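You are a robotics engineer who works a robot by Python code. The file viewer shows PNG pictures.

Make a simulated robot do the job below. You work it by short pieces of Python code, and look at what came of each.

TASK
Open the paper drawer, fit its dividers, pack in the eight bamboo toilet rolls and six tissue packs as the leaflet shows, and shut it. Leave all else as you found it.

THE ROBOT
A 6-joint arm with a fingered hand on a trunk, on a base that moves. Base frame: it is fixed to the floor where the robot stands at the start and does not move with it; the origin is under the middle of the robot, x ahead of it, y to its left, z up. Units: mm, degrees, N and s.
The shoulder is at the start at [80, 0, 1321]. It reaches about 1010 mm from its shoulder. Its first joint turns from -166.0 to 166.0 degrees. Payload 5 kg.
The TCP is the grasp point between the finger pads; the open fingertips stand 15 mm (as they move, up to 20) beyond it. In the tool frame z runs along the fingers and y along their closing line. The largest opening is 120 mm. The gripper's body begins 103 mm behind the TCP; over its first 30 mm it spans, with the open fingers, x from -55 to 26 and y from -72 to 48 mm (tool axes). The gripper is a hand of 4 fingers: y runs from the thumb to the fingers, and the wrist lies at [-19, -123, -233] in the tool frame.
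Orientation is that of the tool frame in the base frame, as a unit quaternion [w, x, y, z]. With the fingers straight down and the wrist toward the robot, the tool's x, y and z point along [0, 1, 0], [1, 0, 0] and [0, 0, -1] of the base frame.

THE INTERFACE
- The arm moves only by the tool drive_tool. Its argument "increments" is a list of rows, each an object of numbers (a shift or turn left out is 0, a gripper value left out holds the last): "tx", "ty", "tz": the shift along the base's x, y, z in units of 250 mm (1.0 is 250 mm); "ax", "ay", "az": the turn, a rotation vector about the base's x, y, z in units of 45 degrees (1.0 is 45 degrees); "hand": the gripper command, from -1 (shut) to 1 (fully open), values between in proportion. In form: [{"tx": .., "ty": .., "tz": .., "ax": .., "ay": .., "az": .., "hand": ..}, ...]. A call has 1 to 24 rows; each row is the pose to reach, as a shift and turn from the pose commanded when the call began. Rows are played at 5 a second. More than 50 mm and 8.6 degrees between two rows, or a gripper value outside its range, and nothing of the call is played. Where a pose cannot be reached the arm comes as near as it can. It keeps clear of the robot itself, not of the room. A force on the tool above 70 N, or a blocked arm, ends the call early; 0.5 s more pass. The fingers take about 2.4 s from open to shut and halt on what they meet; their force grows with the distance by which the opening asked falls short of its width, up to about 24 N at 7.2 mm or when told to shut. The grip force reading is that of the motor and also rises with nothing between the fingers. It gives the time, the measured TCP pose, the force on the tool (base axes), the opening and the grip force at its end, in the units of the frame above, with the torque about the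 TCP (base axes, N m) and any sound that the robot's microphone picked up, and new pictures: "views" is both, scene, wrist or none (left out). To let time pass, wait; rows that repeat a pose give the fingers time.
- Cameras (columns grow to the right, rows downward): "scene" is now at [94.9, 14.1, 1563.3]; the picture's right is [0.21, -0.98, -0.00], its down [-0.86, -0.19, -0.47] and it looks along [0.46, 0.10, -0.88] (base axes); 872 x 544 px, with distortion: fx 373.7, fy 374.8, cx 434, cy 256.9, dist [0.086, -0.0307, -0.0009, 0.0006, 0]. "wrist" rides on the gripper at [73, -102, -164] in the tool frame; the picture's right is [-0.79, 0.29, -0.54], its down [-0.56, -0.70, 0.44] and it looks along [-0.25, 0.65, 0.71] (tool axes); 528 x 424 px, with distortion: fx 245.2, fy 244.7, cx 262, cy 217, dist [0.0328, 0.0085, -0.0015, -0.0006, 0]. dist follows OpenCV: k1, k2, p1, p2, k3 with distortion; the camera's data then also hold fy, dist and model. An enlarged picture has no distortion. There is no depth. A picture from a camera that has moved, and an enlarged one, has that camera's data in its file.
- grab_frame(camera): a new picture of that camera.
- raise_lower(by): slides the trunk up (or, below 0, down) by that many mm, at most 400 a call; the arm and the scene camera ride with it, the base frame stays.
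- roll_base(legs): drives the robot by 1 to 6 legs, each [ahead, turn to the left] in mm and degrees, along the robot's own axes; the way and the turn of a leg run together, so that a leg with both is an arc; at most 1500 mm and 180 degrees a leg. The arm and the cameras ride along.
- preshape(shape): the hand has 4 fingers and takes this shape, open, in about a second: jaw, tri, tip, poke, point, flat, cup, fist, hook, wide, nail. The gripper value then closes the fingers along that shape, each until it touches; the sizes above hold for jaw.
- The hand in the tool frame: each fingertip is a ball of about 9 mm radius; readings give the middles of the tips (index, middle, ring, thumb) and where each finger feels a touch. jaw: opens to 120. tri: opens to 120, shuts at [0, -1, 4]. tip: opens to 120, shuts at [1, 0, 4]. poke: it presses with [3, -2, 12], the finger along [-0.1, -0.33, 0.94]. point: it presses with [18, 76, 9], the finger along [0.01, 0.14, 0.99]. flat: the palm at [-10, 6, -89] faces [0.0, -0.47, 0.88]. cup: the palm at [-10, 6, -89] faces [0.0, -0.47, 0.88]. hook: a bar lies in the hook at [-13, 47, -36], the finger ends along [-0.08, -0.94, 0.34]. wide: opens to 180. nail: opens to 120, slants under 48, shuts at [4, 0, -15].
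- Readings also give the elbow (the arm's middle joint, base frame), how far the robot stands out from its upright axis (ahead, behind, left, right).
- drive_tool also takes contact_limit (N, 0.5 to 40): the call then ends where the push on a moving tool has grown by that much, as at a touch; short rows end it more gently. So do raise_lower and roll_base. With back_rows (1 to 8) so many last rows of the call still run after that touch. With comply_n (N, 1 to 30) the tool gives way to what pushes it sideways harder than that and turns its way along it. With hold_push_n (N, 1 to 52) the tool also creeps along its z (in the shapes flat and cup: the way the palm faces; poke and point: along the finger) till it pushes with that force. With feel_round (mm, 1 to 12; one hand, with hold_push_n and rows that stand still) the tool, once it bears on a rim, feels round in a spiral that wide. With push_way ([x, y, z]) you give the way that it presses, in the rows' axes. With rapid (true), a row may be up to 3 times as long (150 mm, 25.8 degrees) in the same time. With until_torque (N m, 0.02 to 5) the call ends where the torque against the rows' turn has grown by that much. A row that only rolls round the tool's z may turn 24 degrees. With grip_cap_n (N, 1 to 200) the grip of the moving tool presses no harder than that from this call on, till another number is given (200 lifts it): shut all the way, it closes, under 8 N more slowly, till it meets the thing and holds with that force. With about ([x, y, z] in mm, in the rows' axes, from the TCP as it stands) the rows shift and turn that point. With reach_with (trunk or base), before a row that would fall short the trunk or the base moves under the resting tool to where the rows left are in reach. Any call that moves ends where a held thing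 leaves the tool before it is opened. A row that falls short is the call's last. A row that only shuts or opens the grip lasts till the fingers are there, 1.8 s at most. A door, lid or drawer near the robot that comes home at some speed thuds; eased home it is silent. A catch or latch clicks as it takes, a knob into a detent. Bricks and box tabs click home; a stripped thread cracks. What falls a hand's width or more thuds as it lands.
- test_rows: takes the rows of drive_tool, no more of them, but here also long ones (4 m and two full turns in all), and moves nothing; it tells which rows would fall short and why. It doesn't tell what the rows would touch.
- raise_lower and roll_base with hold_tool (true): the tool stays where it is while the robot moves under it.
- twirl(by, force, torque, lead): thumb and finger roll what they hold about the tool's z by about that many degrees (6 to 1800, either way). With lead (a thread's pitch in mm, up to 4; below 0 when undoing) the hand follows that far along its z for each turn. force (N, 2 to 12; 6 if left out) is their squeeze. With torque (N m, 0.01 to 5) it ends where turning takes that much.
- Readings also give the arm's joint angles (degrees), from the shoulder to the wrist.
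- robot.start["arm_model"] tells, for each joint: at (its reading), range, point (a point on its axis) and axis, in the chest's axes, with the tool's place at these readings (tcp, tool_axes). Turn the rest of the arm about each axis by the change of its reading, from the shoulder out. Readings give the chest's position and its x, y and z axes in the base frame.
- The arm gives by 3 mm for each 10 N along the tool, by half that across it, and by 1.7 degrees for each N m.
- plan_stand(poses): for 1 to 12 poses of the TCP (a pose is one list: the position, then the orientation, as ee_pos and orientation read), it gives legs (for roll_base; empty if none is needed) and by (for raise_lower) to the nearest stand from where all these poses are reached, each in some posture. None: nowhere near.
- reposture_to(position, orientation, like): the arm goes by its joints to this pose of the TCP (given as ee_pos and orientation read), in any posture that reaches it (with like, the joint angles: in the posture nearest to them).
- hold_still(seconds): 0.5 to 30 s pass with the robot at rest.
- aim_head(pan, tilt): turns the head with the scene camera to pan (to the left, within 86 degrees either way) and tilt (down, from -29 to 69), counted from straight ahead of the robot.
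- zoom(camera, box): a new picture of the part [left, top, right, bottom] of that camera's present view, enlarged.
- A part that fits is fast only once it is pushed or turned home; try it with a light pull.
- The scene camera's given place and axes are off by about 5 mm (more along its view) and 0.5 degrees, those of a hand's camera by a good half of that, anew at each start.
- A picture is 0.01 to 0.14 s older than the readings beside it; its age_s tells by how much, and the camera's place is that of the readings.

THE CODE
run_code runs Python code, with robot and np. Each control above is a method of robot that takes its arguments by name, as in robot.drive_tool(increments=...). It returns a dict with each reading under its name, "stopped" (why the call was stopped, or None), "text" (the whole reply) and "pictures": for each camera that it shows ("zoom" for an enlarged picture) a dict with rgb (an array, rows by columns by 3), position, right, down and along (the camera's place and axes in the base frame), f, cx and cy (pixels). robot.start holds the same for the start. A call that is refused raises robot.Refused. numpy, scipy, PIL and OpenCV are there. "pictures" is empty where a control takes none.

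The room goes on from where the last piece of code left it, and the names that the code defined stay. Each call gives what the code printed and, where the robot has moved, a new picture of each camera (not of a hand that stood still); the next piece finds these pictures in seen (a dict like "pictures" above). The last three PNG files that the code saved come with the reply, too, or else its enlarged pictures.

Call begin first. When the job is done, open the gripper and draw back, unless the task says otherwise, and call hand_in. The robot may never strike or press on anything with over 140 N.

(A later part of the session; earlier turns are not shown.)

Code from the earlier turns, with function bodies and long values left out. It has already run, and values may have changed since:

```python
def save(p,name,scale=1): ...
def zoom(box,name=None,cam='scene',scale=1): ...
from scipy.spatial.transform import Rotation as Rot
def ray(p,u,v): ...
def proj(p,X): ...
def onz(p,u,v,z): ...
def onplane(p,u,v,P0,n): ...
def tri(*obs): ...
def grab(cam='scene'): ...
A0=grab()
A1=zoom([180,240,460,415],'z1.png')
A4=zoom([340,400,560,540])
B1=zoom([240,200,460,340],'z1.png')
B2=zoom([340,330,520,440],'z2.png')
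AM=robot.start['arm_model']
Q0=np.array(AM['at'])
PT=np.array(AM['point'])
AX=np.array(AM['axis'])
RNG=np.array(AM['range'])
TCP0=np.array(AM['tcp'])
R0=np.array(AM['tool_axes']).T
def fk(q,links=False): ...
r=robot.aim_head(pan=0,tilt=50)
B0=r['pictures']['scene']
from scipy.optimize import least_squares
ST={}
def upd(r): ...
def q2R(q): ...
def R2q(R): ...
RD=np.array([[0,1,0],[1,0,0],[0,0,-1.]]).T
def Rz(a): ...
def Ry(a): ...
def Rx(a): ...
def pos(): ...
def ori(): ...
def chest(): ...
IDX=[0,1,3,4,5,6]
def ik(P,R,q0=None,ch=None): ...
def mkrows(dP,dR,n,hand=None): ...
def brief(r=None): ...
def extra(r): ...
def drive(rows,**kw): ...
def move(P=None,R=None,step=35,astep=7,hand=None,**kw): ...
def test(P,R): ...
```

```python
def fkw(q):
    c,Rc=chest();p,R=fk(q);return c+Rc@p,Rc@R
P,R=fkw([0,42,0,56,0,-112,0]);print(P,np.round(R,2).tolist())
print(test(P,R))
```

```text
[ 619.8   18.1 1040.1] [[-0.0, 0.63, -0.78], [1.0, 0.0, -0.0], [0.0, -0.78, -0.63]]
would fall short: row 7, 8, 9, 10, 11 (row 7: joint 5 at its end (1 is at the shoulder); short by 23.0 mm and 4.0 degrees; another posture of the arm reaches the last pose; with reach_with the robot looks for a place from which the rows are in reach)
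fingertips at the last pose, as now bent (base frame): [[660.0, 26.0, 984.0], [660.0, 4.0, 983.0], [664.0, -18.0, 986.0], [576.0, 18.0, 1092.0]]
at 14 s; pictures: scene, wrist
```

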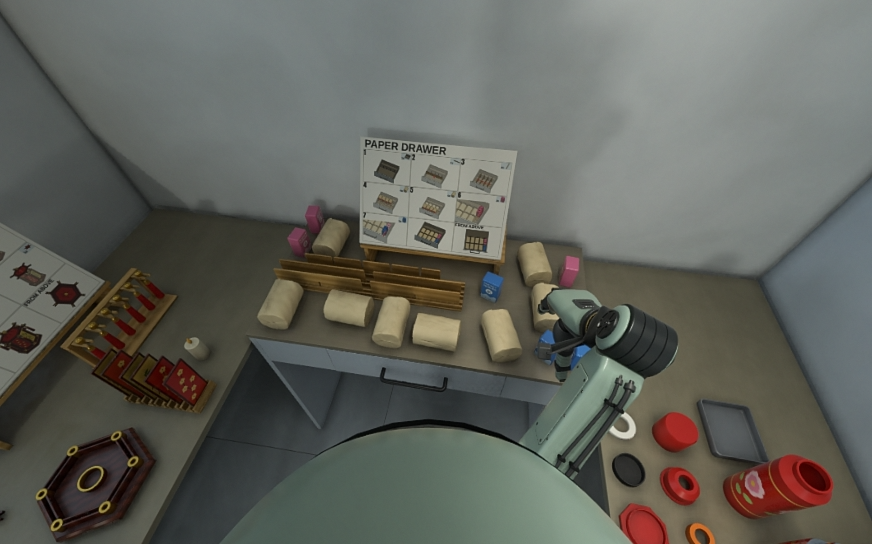

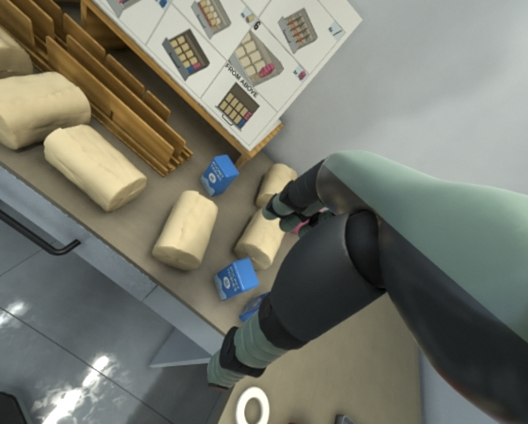

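```python
def rows_from_poses(poses,P0=None,R0_=None,hand=None):
    P0=pos() if P0 is None else P0; R0_=ori() if R0_ is None else R0_
    rows=[]
    for P,R in poses:
        d=(P-P0)/250;a=np.degrees(Rot.from_matrix(R@R0_.T).as_rotvec())/45
        row=dict(tx=float(d[0]),ty=float(d[1]),tz=float(d[2]),ax=float(a[0]),ay=float(a[1]),az=float(a[2]))
        if hand is not None: row['hand']=float(hand)
        rows.append(row)
    return rows
def follow(poses,hand=None,**kw):
    # poses already finely spaced
    P0,R0_=pos(),ori()
    r=None
    while poses:
        ch=poses[:24];poses=poses[24:]
        r=drive(rows_from_poses(ch,P0,R0_,hand),**kw)
        if r['stopped']: break
        P0,R0_=ch[-1]
    return r
def jpath(q1,step=35,astep=6.5):
    q0=np.array(ST['joint angles'],float);q1=np.array(q1,float)
    Pm,Rm=fkw(q0);off=pos()-Pm;Ro=Rot.from_matrix(ori()@Rm.T).as_rotvec()
    out=[];lp,lR=pos(),ori()
    S=np.linspace(0,1,601)[1:]
    for s in S:
        P,R=fkw(q0+(q1-q0)*s);P=P+off*(1-s);R=Rot.from_rotvec(Ro*(1-s)).as_matrix()@R
        if np.linalg.norm(P-lp)>step or np.degrees(Rot.from_matrix(R@lR.T).magnitude())>astep or s==1:
            out.append((P,R));lp,lR=P,R
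    return out
path=jpath([0,48,0,58,0,-110,0])
print(np.array([p for p,R in path]))
print(fk([0,48,0,58,0,-110,0],True)[2]+chest()[0])
```

```text
[[ 492.  -224.2 1125.6]
 [ 523.7 -212.6 1114.5]
 [ 553.8 -196.7 1105.8]
 [ 582.  -176.5 1099.3]
 [ 607.5 -152.7 1095. ]
 [ 630.3 -125.4 1092.8]
 [ 649.4  -95.6 1092.7]
 [ 664.8  -63.9 1094.5]
 [ 676.3  -30.9 1098.1]
 [ 684.     3.5 1103.5]
 [ 686.1   18.1 1106.3]]
[[  80.3   -1.3 1654.9]
 [  80.3   -1.3 1549.9]
 [ 171.1   -1.3 1468.2]
 [ 408.8   -1.3 1306.3]
 [ 524.    -1.3 1299. ]
 [ 746.2   -1.3 1362.7]
 [ 741.3   -1.3 1292.9]]
at 14 s; pictures: none, as the robot has not moved
```

```python
follow(path);brief()
W0=grab('wrist');save(W0,'z1.png',2)
print({k:v for k,v in W0.items() if k!='rgb'})
```

```text
t 16.7 pos [685.7, 17.8, 1107.1] F [0.4, 0.6, 1.7] T [0.03, 0.0, 0.02] gap 119.6 gf 0.0 q [0.1, 48.2, 0.0, 57.5, -0.1, -109.7, 0.1] stopped None
{'position': array([ 717.8,   92.7, 1296.4]), 'right': array([ 0.6, -0.8,  0.2]), 'down': array([-0.8, -0.6,  0.1]), 'along': array([ 0. , -0.3, -1. ]), 'f': 245.2, 'cx': 262.0, 'cy': 217.0, 'fy': 244.7, 'dist': array([ 0.,  0., -0., -0.,  0.]), 'model': 'radial', 'age_s': 0.052}
at 17 s; pictures: scene, wrist, z1.png
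```

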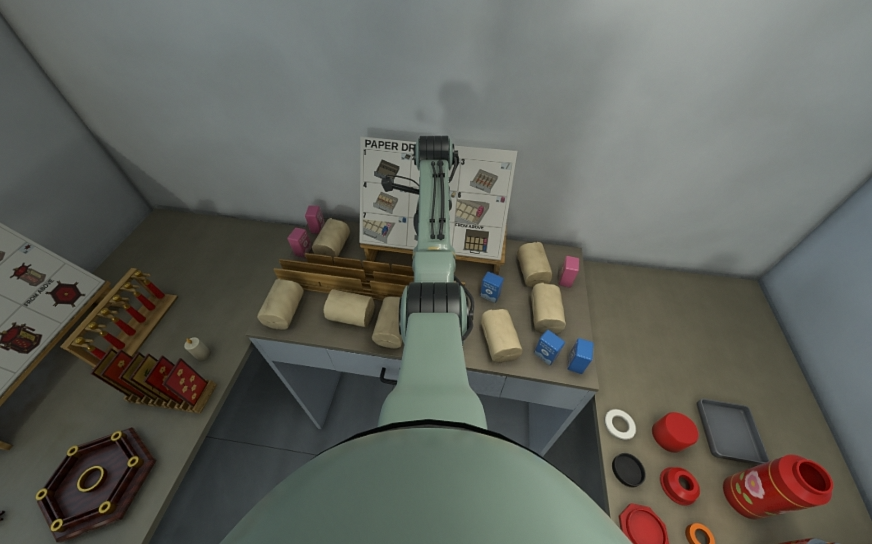

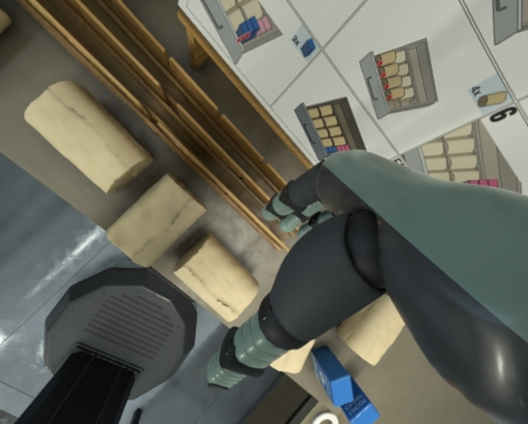

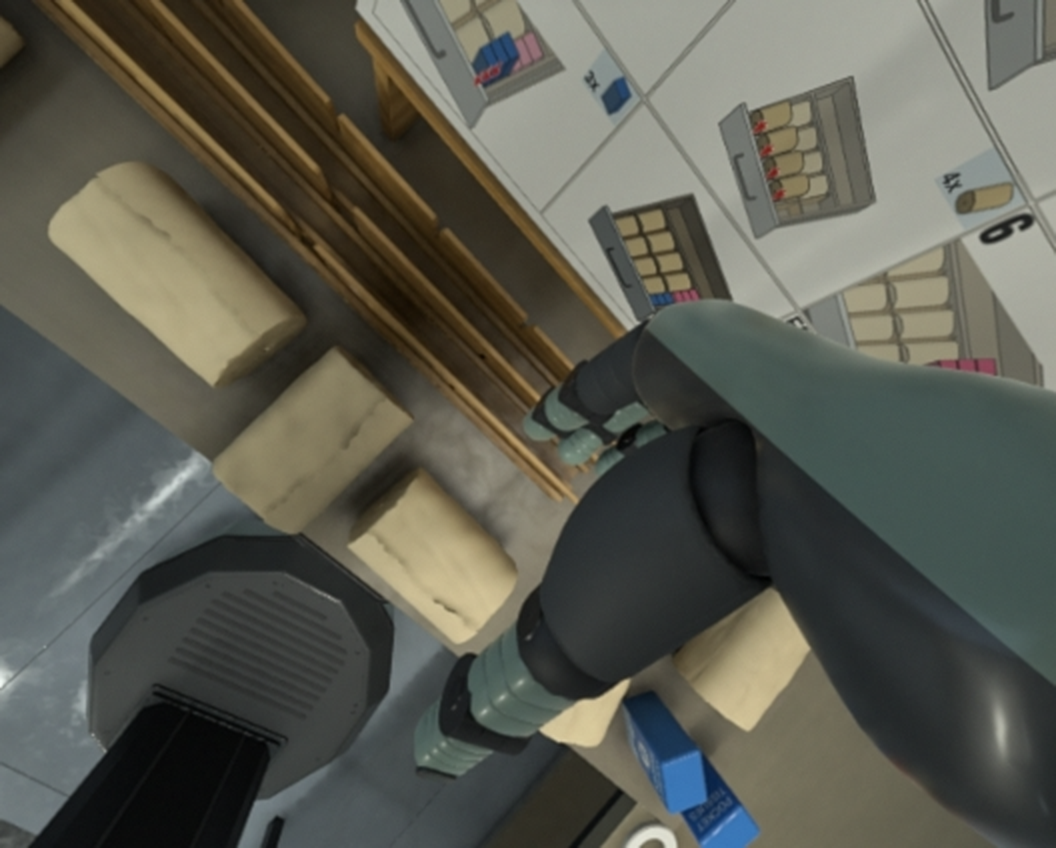

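```python
for z in (200,300,400):
    print(z,[onz(W0,u/2,v/2,z)[:2].round().tolist() for u,v in [(225,535),(305,537),(392,608),(388,690),(345,750),(90,650),(140,572),(90,730),(155,688),(287,740)]])
# column edges
for u,v in [(145,708),(30,845),(268,750),(235,845)]:
    print(u,v,onplane(W0,u/2,v/2,[-100,0,0],[1,0,0]),onplane(W0,u/2,v/2,[-50,0,0],[1,0,0]))
B3=zoom([460,230,620,400],'z1.png')
print('desk corner R',onz(B0,598,388,862))
```

```text
200 [[221.0, 201.0], [294.0, 70.0], [248.0, -177.0], [81.0, -280.0], [-80.0, -277.0], [-93.0, 273.0], [82.0, 286.0], [-233.0, 185.0], [-114.0, 135.0], [-110.0, -153.0]]
300 [[266.0, 191.0], [333.0, 72.0], [291.0, -152.0], [139.0, -246.0], [-7.0, -243.0], [-19.0, 257.0], [140.0, 269.0], [-147.0, 177.0], [-38.0, 131.0], [-34.0, -131.0]]
400 [[311.0, 181.0], [371.0, 74.0], [334.0, -127.0], [197.0, -212.0], [65.0, -210.0], [55.0, 240.0], [198.0, 251.0], [-60.0, 168.0], [38.0, 127.0], [41.0, -108.0]]
145 708 [-100.   124.8  272.2] [-50.  122.8 334.8]
30 845 [-100.   128.6  539.6] [-50.  126.4 585.9]
268 750 [-100.  -119.6  256.9] [ -50.  -106.6  320.5]
235 845 [-100.  -125.8  458.5] [ -50.  -112.4  509.8]
desk corner R [ 475.3 -411.2  862. ]
at 17 s; pictures: z1.png
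```

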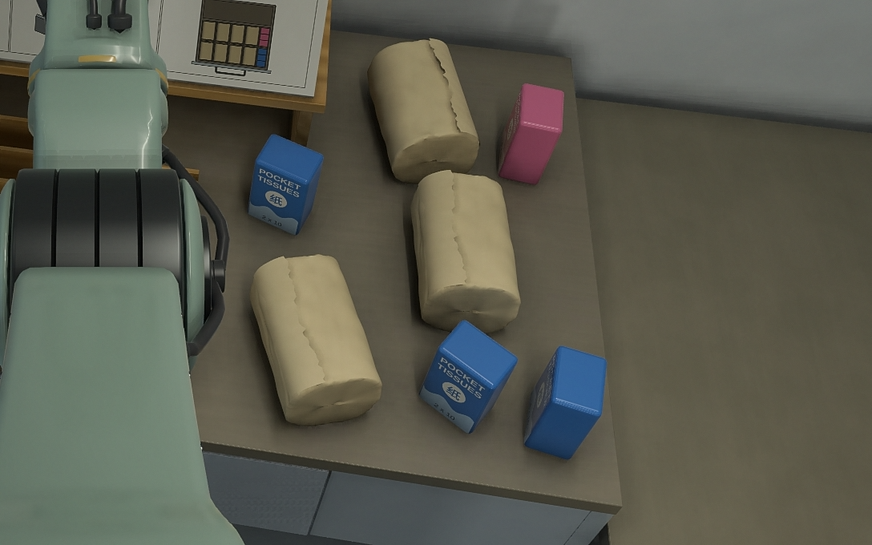

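```python
path=jpath([0,5,0,135,0,-100,0]);print(np.array([p for p,R in path]))
follow(path);brief()
def roll(legs,**kw):
    r=upd(robot.roll_base(legs=legs,**kw));print('base',r['robot x, y, heading'],r['stopped'],extra(r));return r
r=roll([[0,31],[220,0],[0,-40]])
brief()
```

```text
[[ 680.1   17.8 1096.2]
 [ 668.6   17.9 1091.5]
 [ 651.2   17.9 1093.3]
 [ 628.1   18.  1101.5]
 [ 599.5   18.  1116.2]
 [ 569.7   18.  1134.6]
 [ 540.4   18.  1154.8]
 [ 537.3   18.  1157. ]]
t 18.8 pos [536.2, 18.2, 1154.8] F [0.6, -0.1, -0.2] T [-0.02, 0.01, 0.0] gap 119.7 gf 0.0 q [0.2, 4.9, 0.0, 134.9, 0.2, -100.2, -0.1] stopped None
base [187.1, 115.0, -7.5] None []
t 24.6 pos [718.3, 62.9, 1156.2] F [-0.6, -0.1, 0.0] T [0.04, 0.03, 0.01] gap 119.7 gf 0.0 q [0.4, 4.9, 0.0, 135.0, 0.3, -100.0, -0.2] stopped None
at 25 s; pictures: scene, wrist
```

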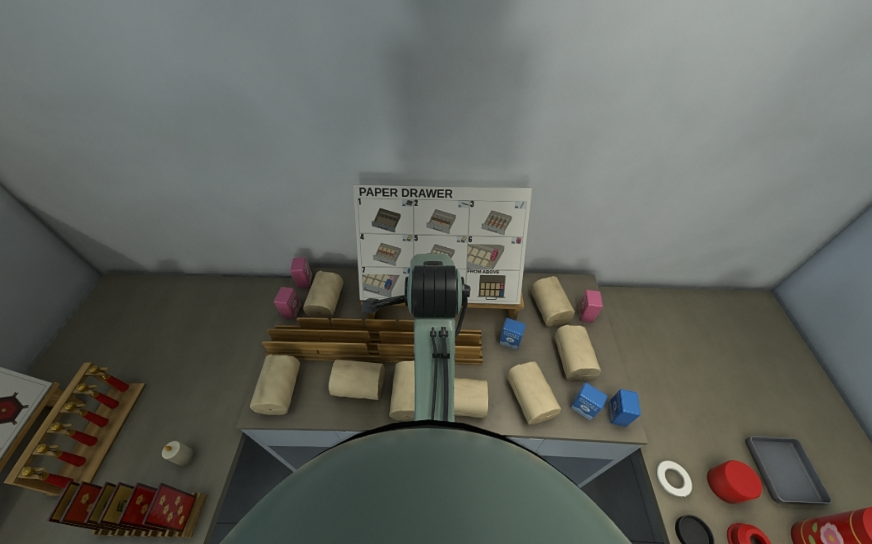

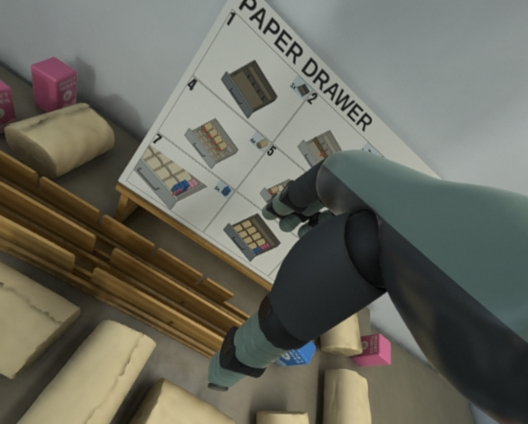

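```python
follow(jpath([-50,5,0,135,0,-100,0]));brief()
r=upd(robot.aim_head(pan=0,tilt=45));C0=r['pictures']['scene']
save(C0,'z0.png')
C1=zoom([225,280,425,470],'z1.png')
C2=zoom([350,320,550,470],'z2.png')
```

```text
t 27.6 pos [586.8, 428.8, 1156.3] F [0.6, -0.8, -0.1] T [-0.01, 0.01, 0.0] gap 119.7 gf 0.1 q [-50.3, 4.8, 0.0, 135.1, -0.3, -99.9, 0.4] stopped None
at 29 s; pictures: scene, wrist, z0.png, z1.png, z2.png
```

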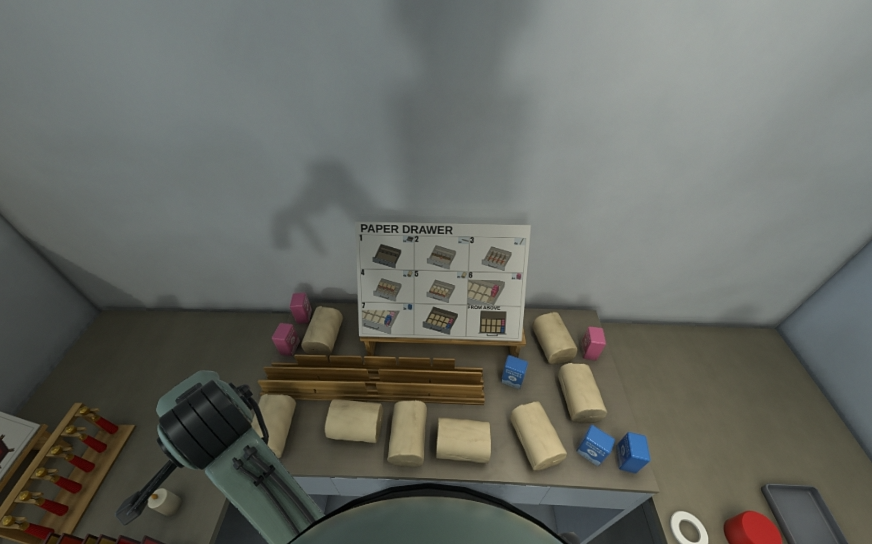

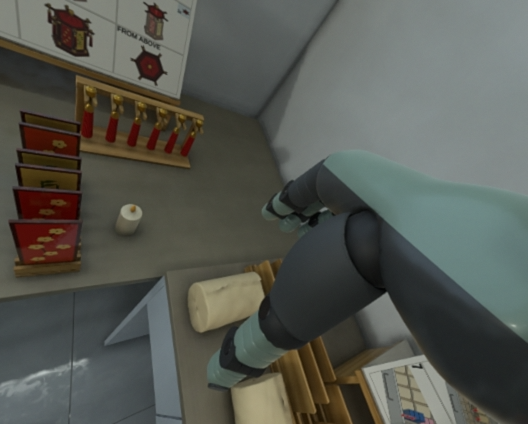

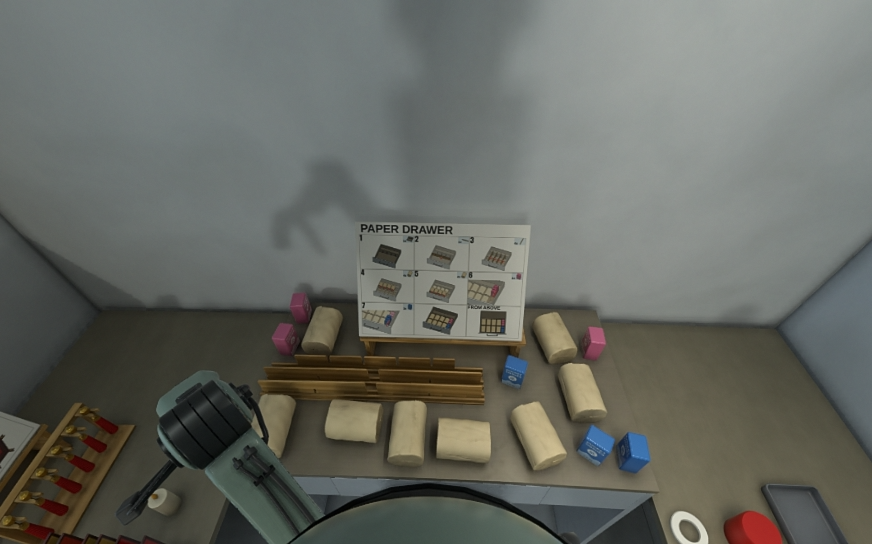

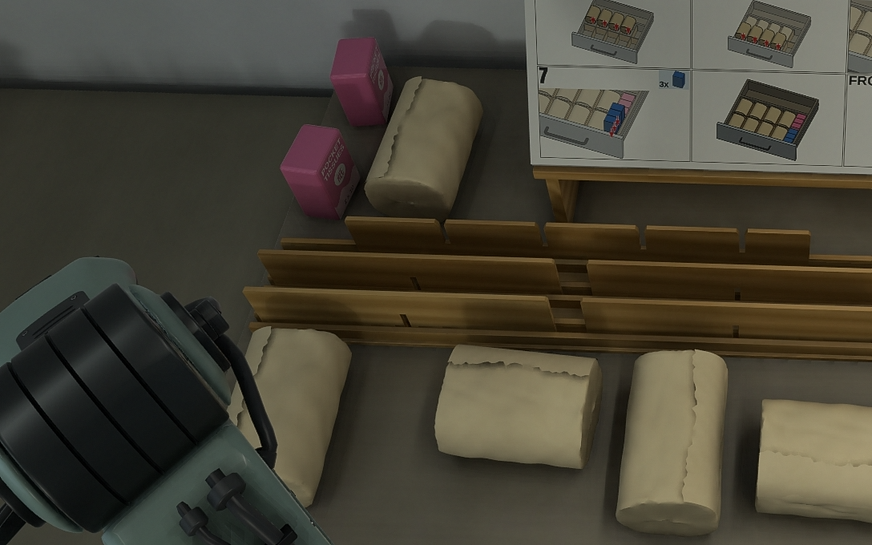

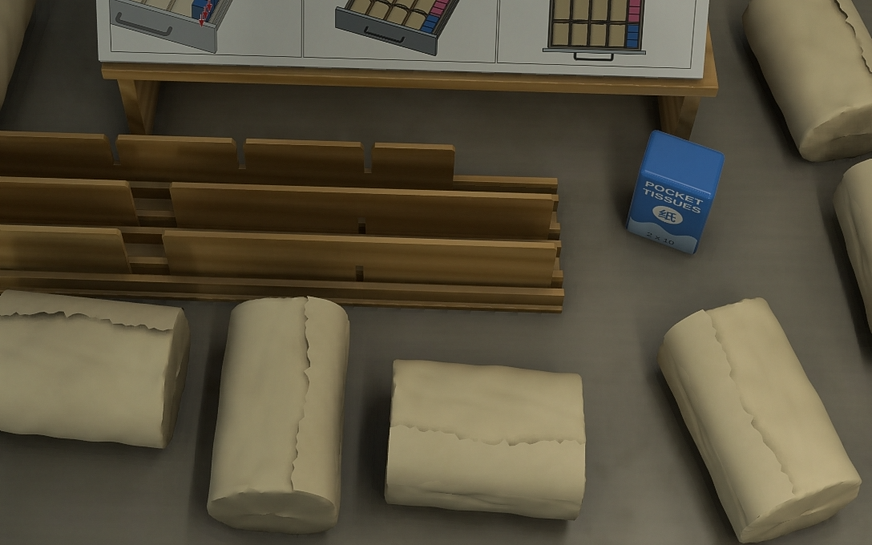

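```python
C3=zoom([490,300,670,500],'z1.png')
C4=zoom([260,285,360,365],'z2.png')
C5=zoom([565,415,665,485],'z3.png')
print('div FL top L',tri((A1,192,251),(B1,138,266),(C1,245,288)))
print('div FL top R',tri((A1,504,288),(B1,470,308),(C1,548,297)))
print('div FR top L',tri((A1,542,294),(B1,508,315),(C1,581,298)))
print('div 2L top L',tri((A1,216,221),(B1,158,231),(C1,259,251)))
print('div long top L',tri((A1,313,201),(B1,258,207),(C1,346,218)))
print('div long top R',tri((A1,807,257),(B1,781,273),(C1,809,231)))
for uv in [(245,288),(548,297),(581,298),(259,251),(346,218),(809,231)]: print(onz(C1,*uv,937.5))
```

```text
div FL top L (array([799.3, 471.2, 933.4]), array([0.4, 0.4, 0.1]))
div FL top R (array([755.7, 213.2, 937.9]), array([0.6, 0.5, 0.1]))
div FR top L (array([754.2, 185.5, 932.1]), array([0.5, 0.6, 0.4]))
div 2L top L (array([833.5, 465.3, 933.8]), array([0.3, 0.4, 0.4]))
div long top L (array([856.7, 393.1, 934.9]), array([0.2, 0.7, 0.6]))
div long top R (array([790.4, -17.4, 935.8]), array([0.4, 0.2, 0.5]))
[797.1 469.6 937.5]
[756.  213.1 937.5]
[751.5 185.4 937.5]
[831.3 464.2 937.5]
[854.9 392.8 937.5]
[789.3 -16.7 937.5]
at 29 s; pictures: z1.png, z2.png, z3.png
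```

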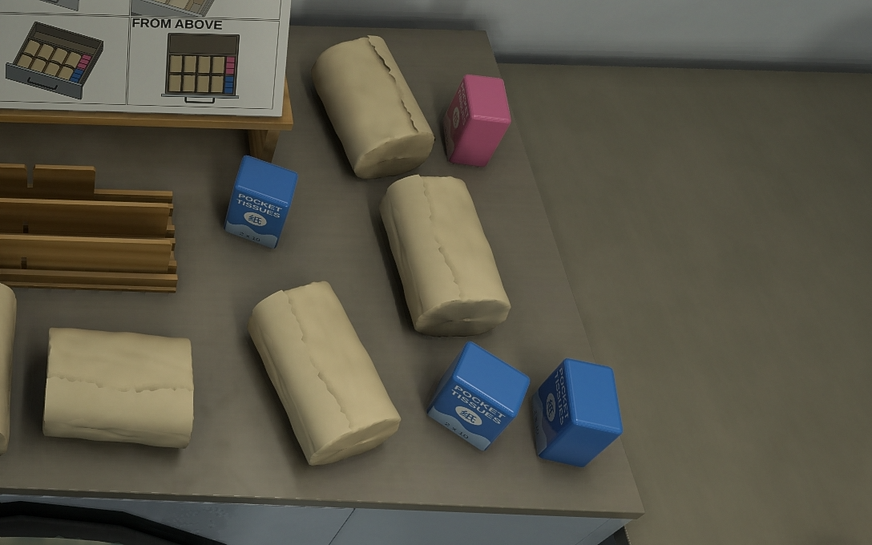

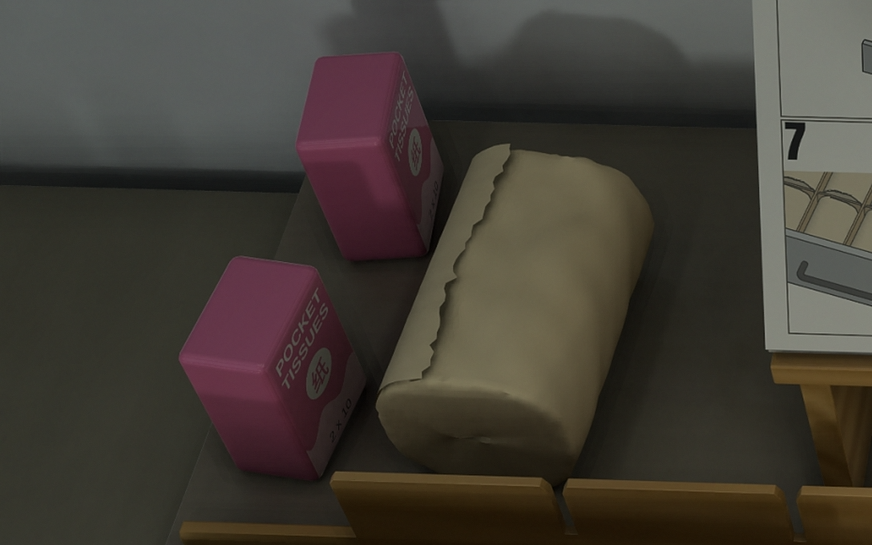

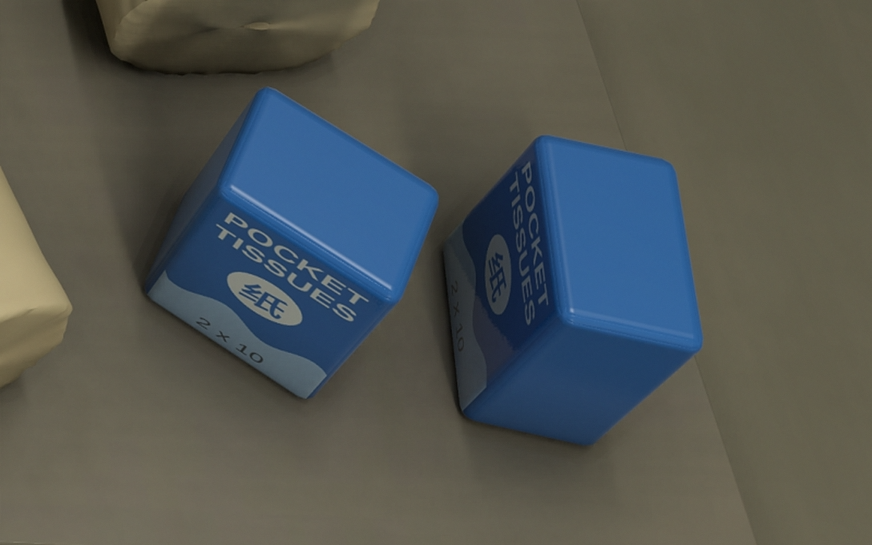

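```python
TH=-9.1;RT=Rz(TH)
def B(*a):
    v=np.array(a[0] if len(a)==1 else a,float);return v@RT.T
def D(P): return np.array(P,float)@RT
print('desk corner R',D(tri((C3,643,514),(B3,621,507))[0]),'L',D([625.2,522.4,862.1]),'backR',D(tri((C3,486,30),(B3,571,57))[0]))
ZT=861
b=D(onz(C5,306,400,ZT));print('bottom',b,D(onz(C5,143,292,ZT)))
for z in (940,945,950,955): print(z,[D(onz(C5,u,v,z)).round(1).tolist() for u,v in [(397,305),(216,192),(263,83),(442,191)]])
print('easel ledge',D(tri((C2,100,63),(B1,470,168))[0]),D(tri((C2,717,88),(B3,327,104))[0]))
print('leaflet top',D(tri((C0,359,224),(A0,355,171),(B0,360,137))[0]),D(tri((C0,531,225),(A0,526,182),(B0,517,151))[0]))
print('leaflet bottom',D(tri((C1,531,163),(A1,513,157),(B1,468,164))[0]))
for nm,p,pts in [('FL',C1,[(245,288),(548,297)]),('FR',C2,[(163,231),(555,242)]),('2L',C1,[(259,251),(555,259)]),('2R',C2,[(171,183),(552,195)]),('long',C1,[(346,218),(809,231)])]:
    print(nm,[D(onz(p,u,v,936)).round(1).tolist() for u,v in pts])
print('handle',D([559.4,143.4,779.1]),D([531.1,-33.2,777.3]),D([534.3,148.4,757.1]),D([499.4,-25.3,774.1]),D([506.2,-189.7,847.8]),D([508.6,-192,697.9]))
for uv in [(101,272),(421,324),(260,297)]: print(D(onz(A4,*uv,776)))
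```

```text
desk corner R [ 529.4 -331.4  864. ] L [534.7 614.7 862.1] backR [1008.  -334.7  864.8]
bottom [ 572.4 -216.8  861. ] [ 600.8 -176.   861. ]
940 [[572.9, -218.2, 940.0], [601.3, -175.9, 940.0], [632.2, -196.9, 940.0], [603.6, -239.5, 940.0]]
945 [[571.2, -216.1, 945.0], [599.5, -174.1, 945.0], [630.2, -195.0, 945.0], [601.7, -237.3, 945.0]]
950 [[569.5, -214.0, 950.0], [597.6, -172.3, 950.0], [628.1, -193.0, 950.0], [599.9, -235.1, 950.0]]
955 [[567.8, -211.9, 955.0], [595.8, -170.4, 955.0], [626.1, -191.1, 955.0], [598.0, -232.9, 955.0]]
easel ledge [823.5 358.3 965.4] [814.3 -74.7 970.2]
leaflet top [ 944.2  344.8 1249. ] [ 967.1  -62.5 1237.2]
leaflet bottom [821.5 357.9 973.1]
FL [[713.5, 590.5, 936.0], [713.5, 330.3, 936.0]]
FR [[713.3, 301.9, 936.0], [713.7, 41.2, 936.0]]
2L [[748.2, 590.6, 936.0], [748.8, 329.9, 936.0]]
2R [[748.2, 301.3, 936.0], [747.4, 41.3, 936.0]]
long [[782.9, 523.7, 936.0], [782.9, 108.3, 936.0]]
handle [529.7 230.1 779.1] [529.7  51.2 777.3] [504.1 231.  757.1] [497.1  54.  774.1] [ 529.8 -107.3  847.8] [ 532.6 -109.1  697.9]
[495.3 226.6 776. ]
[496.2  54.6 776. ]
[496.2 140.  776. ]
at 29 s; pictures: none, as the robot has not moved
```

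```python
follow(jpath([0,5,0,130,0,-100,0]))
def basepose():
    x,y,h=ST['robot x, y, heading'];return D([x,y,0])[:2],h-TH
def base_to(X,Y=141,**kw):
    (x,y),h=basepose()
    d=X-x
    want=np.degrees(np.arctan((Y-y)/d)) if abs(d)>100 else 0
    want=float(np.clip(want,-4,4))
    legs=[]
    if abs(want-h)>0.7: legs.append([0,float(want-h)])
    legs.append([float(d),0])
    r=roll(legs,**kw);print('desk frame',basepose());return r
r=base_to(-350)
def TR(yaw=0,pitch=0,roll_=0):
    # yaw about vertical (desk frame), pitch: fingers lean along tool y, roll_: about tool y
    return RT@Rz(yaw)@Ry(-pitch)@Rx(roll_)@RD
print(np.round(RT.T@TR(0,55),2).tolist())
c,Rc=chest()
for zs in (1250,1300,1350,1400):
    for X in (496,350,250,150):
        q,e=ik(B(X,140,777),TR(0,55),[0,20,0,60,0,0,0],(np.r_[c[:2],zs],Rc));print(zs,X,q,round(e,1),fk(q,True)[2][3])
```

```text
base [-330.1, 191.4, -8.6] None []
desk frame (array([-356.2,  136.8]), 0.5)
[[-0.0, 0.57, 0.82], [1.0, 0.0, -0.0], [0.0, 0.82, -0.57]]
1250 496 [  2.5  19.9   0.   64.8 -15.4   7.6  15.4] 0.0 [ 254.7   -7.6 -369.5]
1250 350 [  3.3  -2.2   0.   93.4 -73.6   3.   73.6] 0.0 [ 103.2   -1.3 -408.2]
1250 250 [  4.4 -16.1   0.  106.2 -63.7   4.4  63.7] 0.0 [   4.3    5.9 -401.8]
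1250 150 [  6.8 -30.1   0.  115.1 -41.7   9.4  41.5] 0.0 [ -89.6   20.2 -371.5]
1300 496 [ 2.5 22.7  0.  51.6 -6.6 17.8  6.4] 0.0 [ 272.8   -8.4 -360.4]
1300 350 [  3.3  -1.    0.   83.6 -16.8   9.8  16.7] 0.0 [ 111.8   -1.8 -407.6]
1300 250 [  4.4 -14.8   0.   96.7 -21.1  10.9  20.9] 0.0 [  13.3    5.2 -403.4]
1300 150 [  6.8 -28.2   0.  105.5 -23.2  16.1  22.7] 0.0 [ -77.4   18.8 -376.9]
1350 496 [ 2.5 30.   0.  29.3 -3.7 32.7  3.2] 0.0 [ 316.9  -10.4 -333. ]
1350 350 [ 3.3  1.5  0.  72.  -8.8 18.8  8.5] 0.0 [ 129.    -2.8 -405.9]
1350 250 [  4.4 -12.5   0.   86.  -12.1  19.   11.6] 0.0 [  29.5    4.  -405.7]
1350 150 [  6.8 -25.5   0.   94.9 -15.9  23.4  14.9] 0.0 [ -59.1   16.6 -384.1]
1400 496 [ 2.3 36.4  0.  11.9 -2.1 39.8  1.2] 21.8 [ 352.6  -10.8 -304.5]
1400 350 [ 3.3  5.6  0.  57.4 -5.8 29.1  5.2] 0.0 [ 158.4   -4.5 -401.2]
1400 250 [ 4.4 -9.   0.  73.4 -8.4 27.9  7.6] 0.0 [  54.4    2.1 -408.1]
1400 150 [  6.8 -21.7   0.   83.  -12.1  31.4  10.6] 0.0 [ -34.    13.7 -392.4]
at 35 s; pictures: scene, wrist
```

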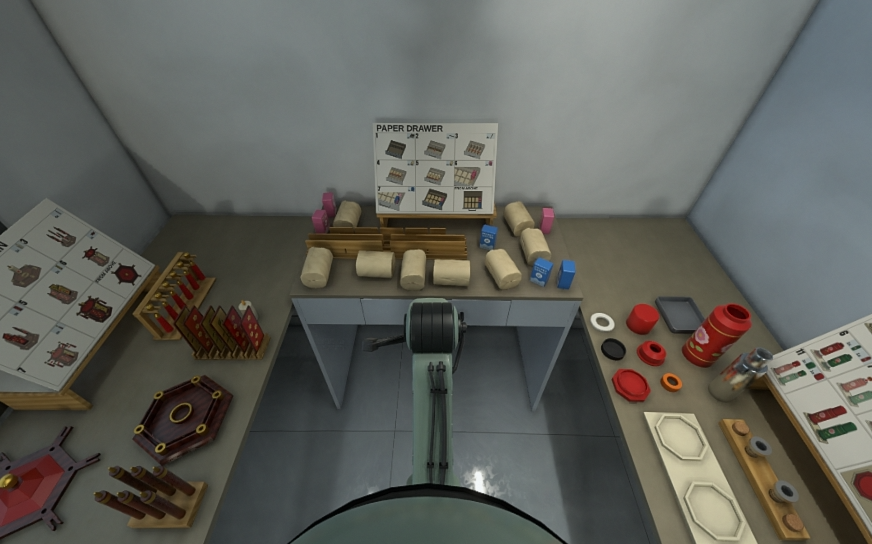

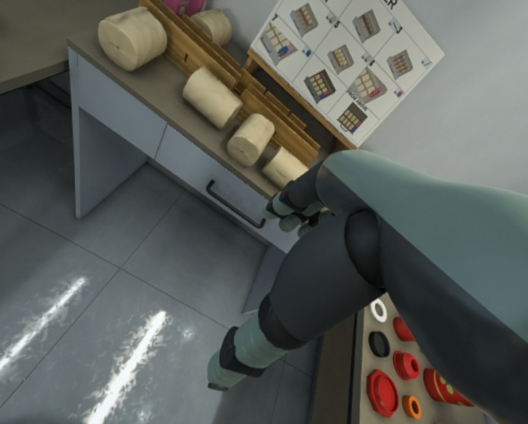

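```python
def trunk(z,**kw):
    while abs(z-ST['chest position'][2])>4:
        r=upd(robot.raise_lower(by=float(np.clip(z-ST['chest position'][2],-400,400)),**kw))
        if r['stopped']: print(r['stopped']);break
    print('chest',ST['chest position'])
def hv(gap): return float(np.clip(gap/60-1,-1,1))
def grip(gap,n=2,**kw):
    r=drive([dict(hand=hv(gap))]*n,**kw);return r
trunk(1345)
Rh=TR(0,55);Ph=B(496,162,777)
q,e=ik(Ph-70*Rh[:,2],Rh,[0,20,0,60,0,10,0]);print(q,e)
path=jpath(q);print(D(np.array([p for p,R in path])))
follow(path,hand=hv(44));brief()
r=move(Ph-70*Rh[:,2],Rh);brief()
print(r['fingertips'])
W1=grab('wrist');E0=grab()
print(proj(W1,[B(496,y,777) for y in (54,140,227)]))
save(W1,'z1.png',2)
```

```text
chest [-330.3, 192.9, 1348.1]
[ 0.1 13.2  0.  64.5  1.8 14.4 -1.8] 2.6302838345466766e-12
[[213.2 164.5 912.2]
 [247.2 165.3 902. ]
 [280.8 166.  891.4]
 [314.1 166.7 880.3]
 [347.5 167.3 868.4]
 [380.4 167.6 855.5]
 [406.6 167.3 843.8]
 [425.2 166.4 833.5]
 [436.  164.8 825. ]
 [439.1 162.6 818.3]
 [438.7 162.  817.2]]
t 41.0 pos [459.2, 90.1, 815.7] F [0.4, 0.4, 0.0] T [-0.01, 0.01, -0.01] gap 44.9 gf 0.0 q [0.0, 13.0, 0.0, 64.7, 2.6, 14.5, -2.5] stopped None
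t 41.6 pos [459.1, 90.6, 818.6] F [0.6, 0.9, -0.2] T [-0.01, 0.01, 0.0] gap 44.9 gf 0.1 q [0.0, 12.8, 0.0, 65.4, 2.7, 13.9, -2.6] stopped None
[[7.6, 31.4, 4.3], [-14.0, 30.0, 4.9], [-35.6, 32.2, 0.0], [0.0, -32.2, 3.1]]
[[301.6 334.6]
 [240.2 298.6]
 [166.4 256.1]]
at 42 s; pictures: scene, wrist, z1.png
```

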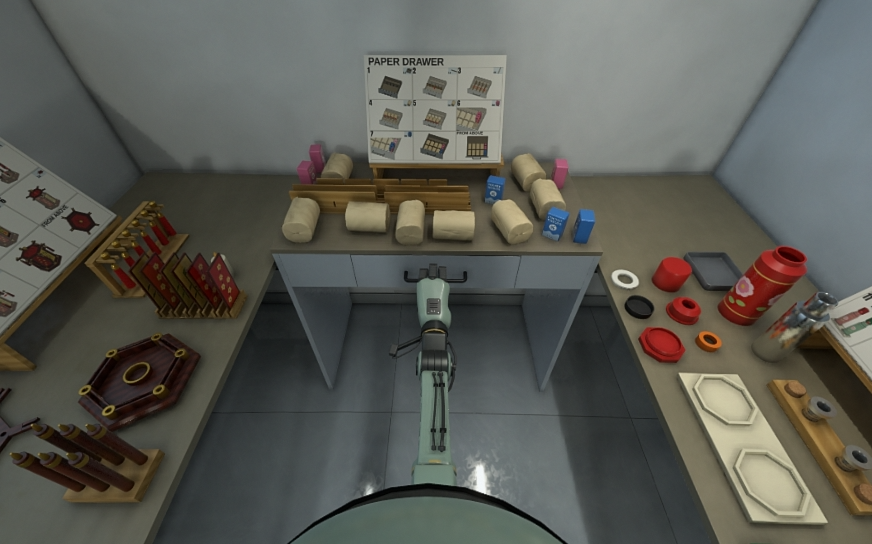

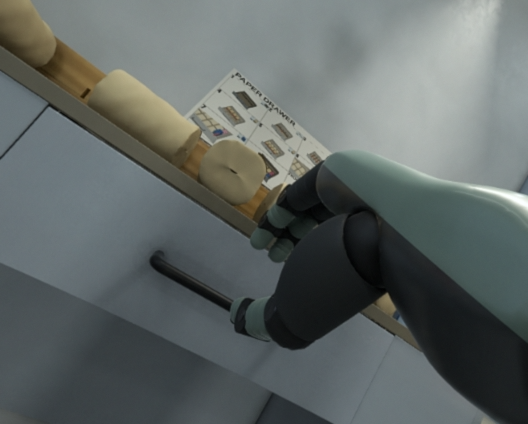

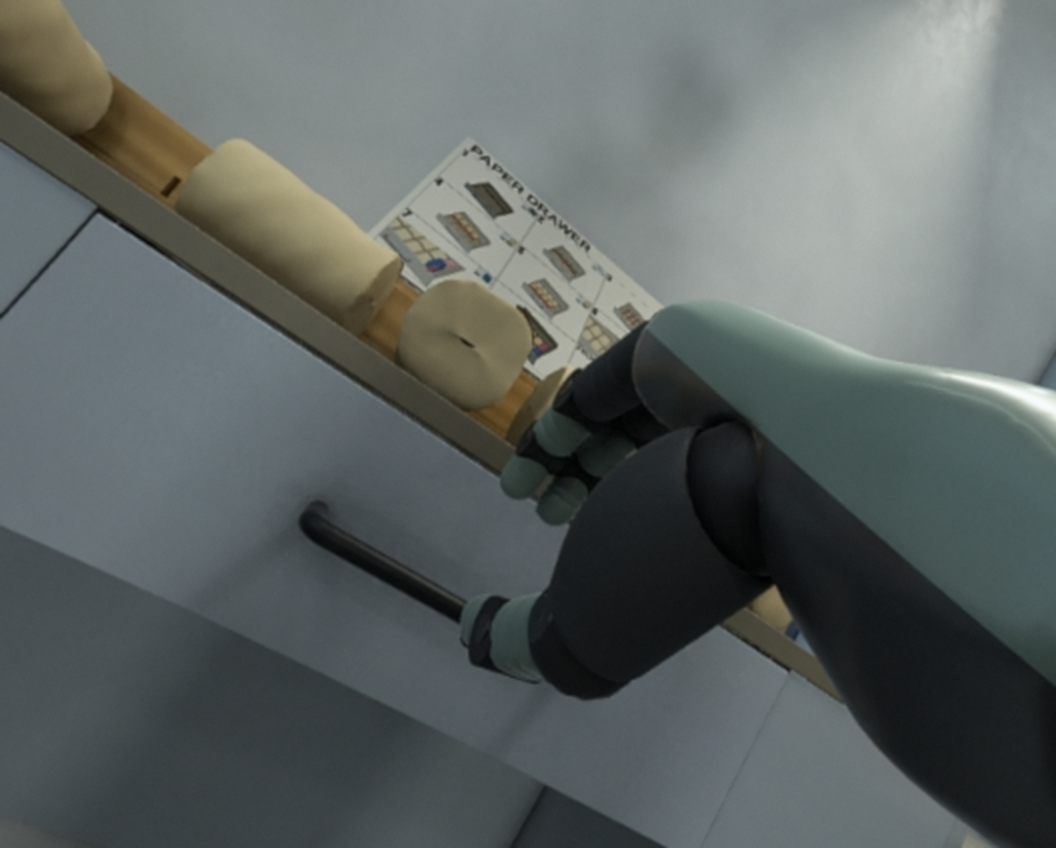

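```python
X,e=tri((W1,160,255.5),(A4,113,205),(B2,213,193));print('L base',D(X),e)
X,e=tri((W1,156.5,262),(A4,101,272),(B2,205,249));print('L corner',D(X),e)
for uv in [(175,273),(228,303)]:
    print(D(onplane(W1,*uv,B(496,0,0),B(1,0,0))))
print('drawer TL',D(onplane(W1,49,106,B(530,0,0),B(1,0,0))),'TR',D(onplane(W1,395,335,B(530,0,0),B(1,0,0))))
print('scene',D(onplane(E0,351,256,B(530,0,0),B(1,0,0))),D(onplane(E0,520,256,B(530,0,0),B(1,0,0))))
E1=zoom([340,240,530,320],'z1.png')
W1z=zoom([130,220,290,350],'z2.png',cam='wrist')
```

```text
L base [535.4 232.5 766.4] [1.  1.  0.3]
L corner [500.4 229.8 766.3] [1.5 0.9 0.9]
[496.  211.2 767.3]
[496.  148.8 767.1]
drawer TL [530.  388.6 835.8] TR [ 530.  -103.8  836.4]
scene [530.  388.6 839.8] [ 530.  -102.2  844.4]
at 42 s; pictures: z1.png, z2.png
```

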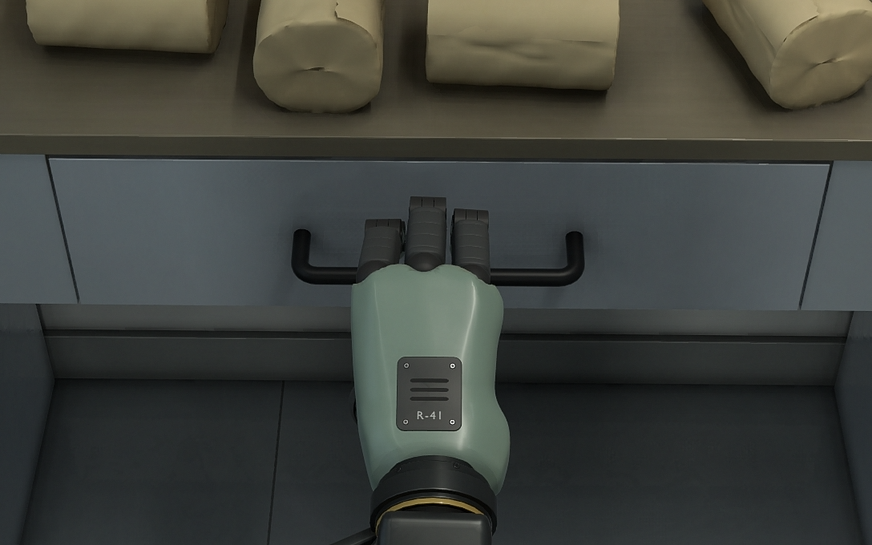

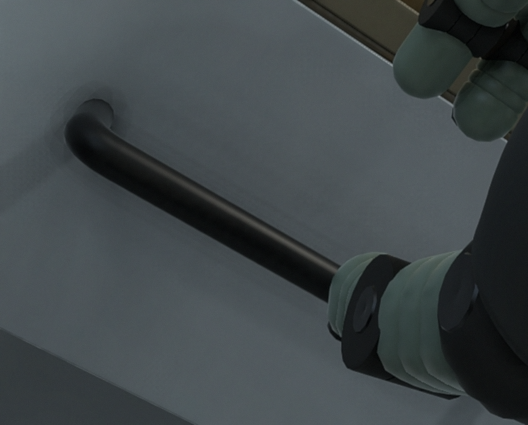

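```python
Ph=B(498,162,768.5)
move(Ph-50*Rh[:,2],Rh);
r=move(Ph,Rh,step=5,contact_limit=6);brief();print(D(pos()))
W2=zoom([180,190,340,350],'z1.png',cam='wrist')
```

```text
t 44.8 pos [518.0, 81.0, 769.3] F [0.4, 0.5, -0.2] T [0.01, 0.03, 0.01] gap 44.9 gf 0.1 q [0.0, 32.9, 0.0, 22.9, 1.1, 36.2, -0.9] stopped None
[498.7 161.9 769.3]
at 45 s; pictures: scene, wrist, z1.png
```

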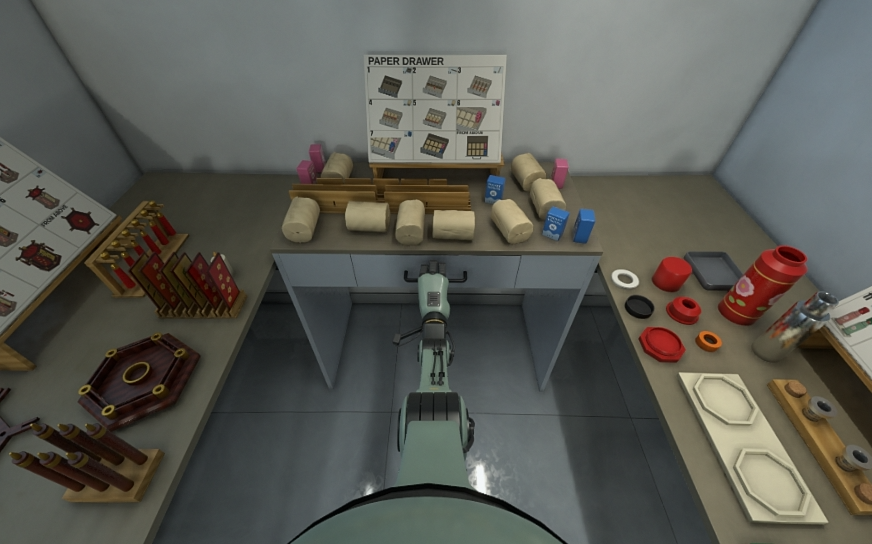

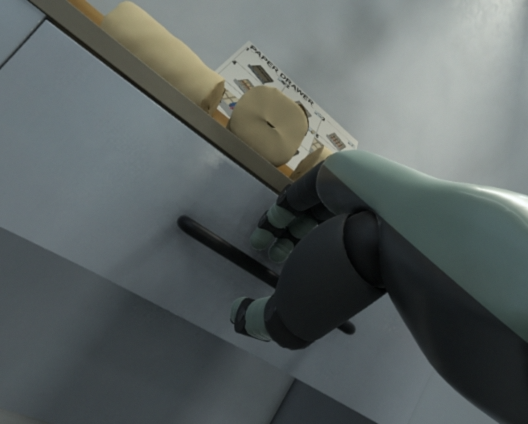

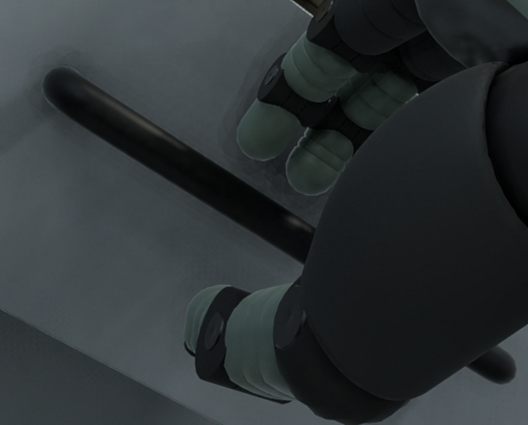

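```python
X,e=tri((W1z,86,131),(W2,65,90));print(D(X),e)
print('TCP px',proj(W2,pos()))
tips=np.array(ST['fingertips']);print(proj(W2,pos()+tips@ori().T))
for uv in [(150,148),(295,238)]:
    print(D(onplane(W2,*uv,B(499,0,0),B(1,0,0))))
```

```text
[506.2 232.  766.6] [0.8 0.8]
TCP px [265.1 208.6]
[[267.8 123.9]
 [314.6 161.1]
 [371.5 183.6]
 [225.3 308.2]]
[499.  202.1 766.1]
[499.  148.1 766.6]
at 45 s; pictures: none, as the robot has not moved
```

```python
move(B(501,162,766.5),Rh,contact_limit=6);brief()
r=grip(0,3);brief();print(r['text'])
r=move(pos()+B(-40,0,0),ori(),step=5,contact_limit=25);brief();print(D(pos()))
```

```text
t 45.5 pos [518.7, 81.4, 765.2] F [-0.6, 0.1, -0.7] T [-0.01, -0.03, -0.02] gap 44.9 gf 0.1 q [0.0, 36.2, 0.0, 15.5, 1.0, 40.3, -0.7] stopped None
t 48.6 pos [521.9, 79.6, 764.6] F [7.7, -1.9, 0.6] T [-0.06, 0.03, 0.08] gap 6.5 gf 24.2 q [0.2, 36.8, 0.0, 14.3, 0.3, 40.7, -0.6] stopped None
clock: 48.6
ee_pos: [521.9, 79.6, 764.6]
orientation: [0.351, 0.675, 0.578, 0.296]
wrist_force: [7.7, -1.9, 0.6]
mean force: [2.41, -0.34, 0.49]
ft_torque: [-0.06, 0.03, 0.08]
finger_gap: 6.5
grip_force: 24.2
shape: jaw
fingertips: [[7.0, 12.4, 4.1], [-15.0, 12.1, 4.0], [-35.3, 15.4, -0.4], [0.1, -7.1, 1.7]]
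touch: [[7.2, 8.9, -2.1], [-14.8, 8.4, -0.3], [-35.6, 8.8, -3.5], [-0.1, -1.2, -3.4]]
joint angles: [0.2, 36.8, 0.0, 14.3, 0.3, 40.7, -0.6]
elbow: [21.4, 139.9, 1040.7]
joints allow a turn about the tool's z of: [20.0, -150.0]
trunk travel left (down, up): [-625.0, 215.0]
robot x, y, heading: [-329.9, 191.4, -8.6]
stands out: [884.0, 296.0, 338.0, 338.0]
chest position: [-327.6, 191.9, 1344.4]
chest axes: [[0.9887, -0.1496, -0.0015], [0.1496, 0.9887, 0.0], [0.0015, -0.0002, 1.0]]
head pan, tilt: [0.0, 45.0]
t 50.6 pos [480.6, 87.4, 761.7] F [4.1, -1.4, -1.1] T [-0.02, -0.01, 0.05] gap 5.8 gf 24.2 q [0.1, 21.9, 0.0, 41.7, 0.8, 28.0, -0.9] stopped None
[460.7 162.3 761.7]
at 51 s; pictures: scene, wrist
```

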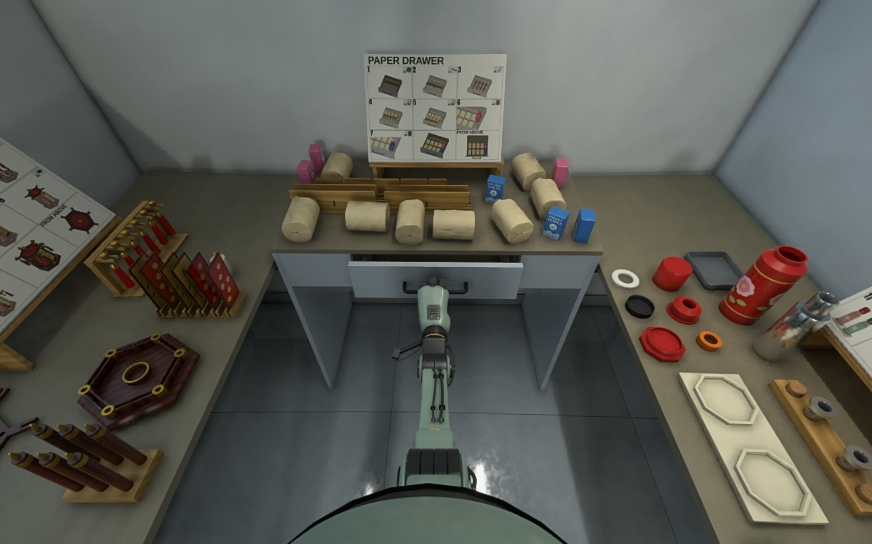

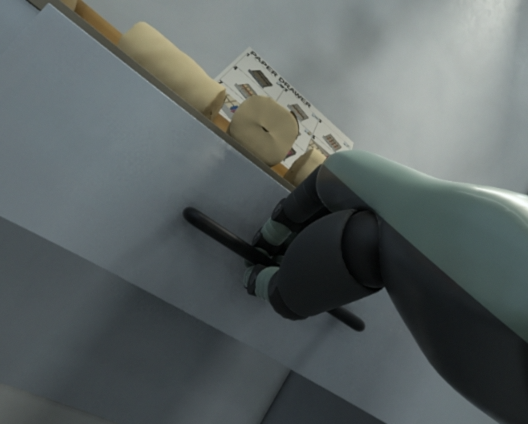

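```python
for X in (360,260,200):
    r=move(B(X,162.3,763.5),Rh,step=5,contact_limit=12);brief();print(D(pos()),r['elbow'])
    if r['stopped']: break
```

```text
t 55.2 pos [381.0, 102.1, 761.2] F [4.6, 0.0, -3.8] T [0.0, 0.01, 0.06] gap 4.3 gf 23.9 q [0.0, 3.7, 0.0, 67.7, 1.4, 20.3, -1.4] stopped None
[360.1 161.1 761.2] [-188.7, 170.4, 944.1]
t 59.8 pos [283.1, 120.2, 761.3] F [4.3, -2.1, -6.8] T [0.05, -0.03, 0.06] gap 3.7 gf 24.2 q [-0.3, -10.6, 0.0, 82.5, 1.9, 20.0, -1.9] stopped None
[260.5 163.5 761.3] [-285.3, 186.4, 936.5]
t 62.4 pos [234.4, 126.9, 762.7] F [4.7, 0.5, -11.4] T [0.02, -0.04, 0.03] gap 3.4 gf 24.1 q [-0.4, -17.1, 0.0, 88.0, 1.8, 20.9, -1.9] stopped None
[211.4 162.4 762.7] [-331.1, 194.8, 946.5]
at 62 s; pictures: scene, wrist
```

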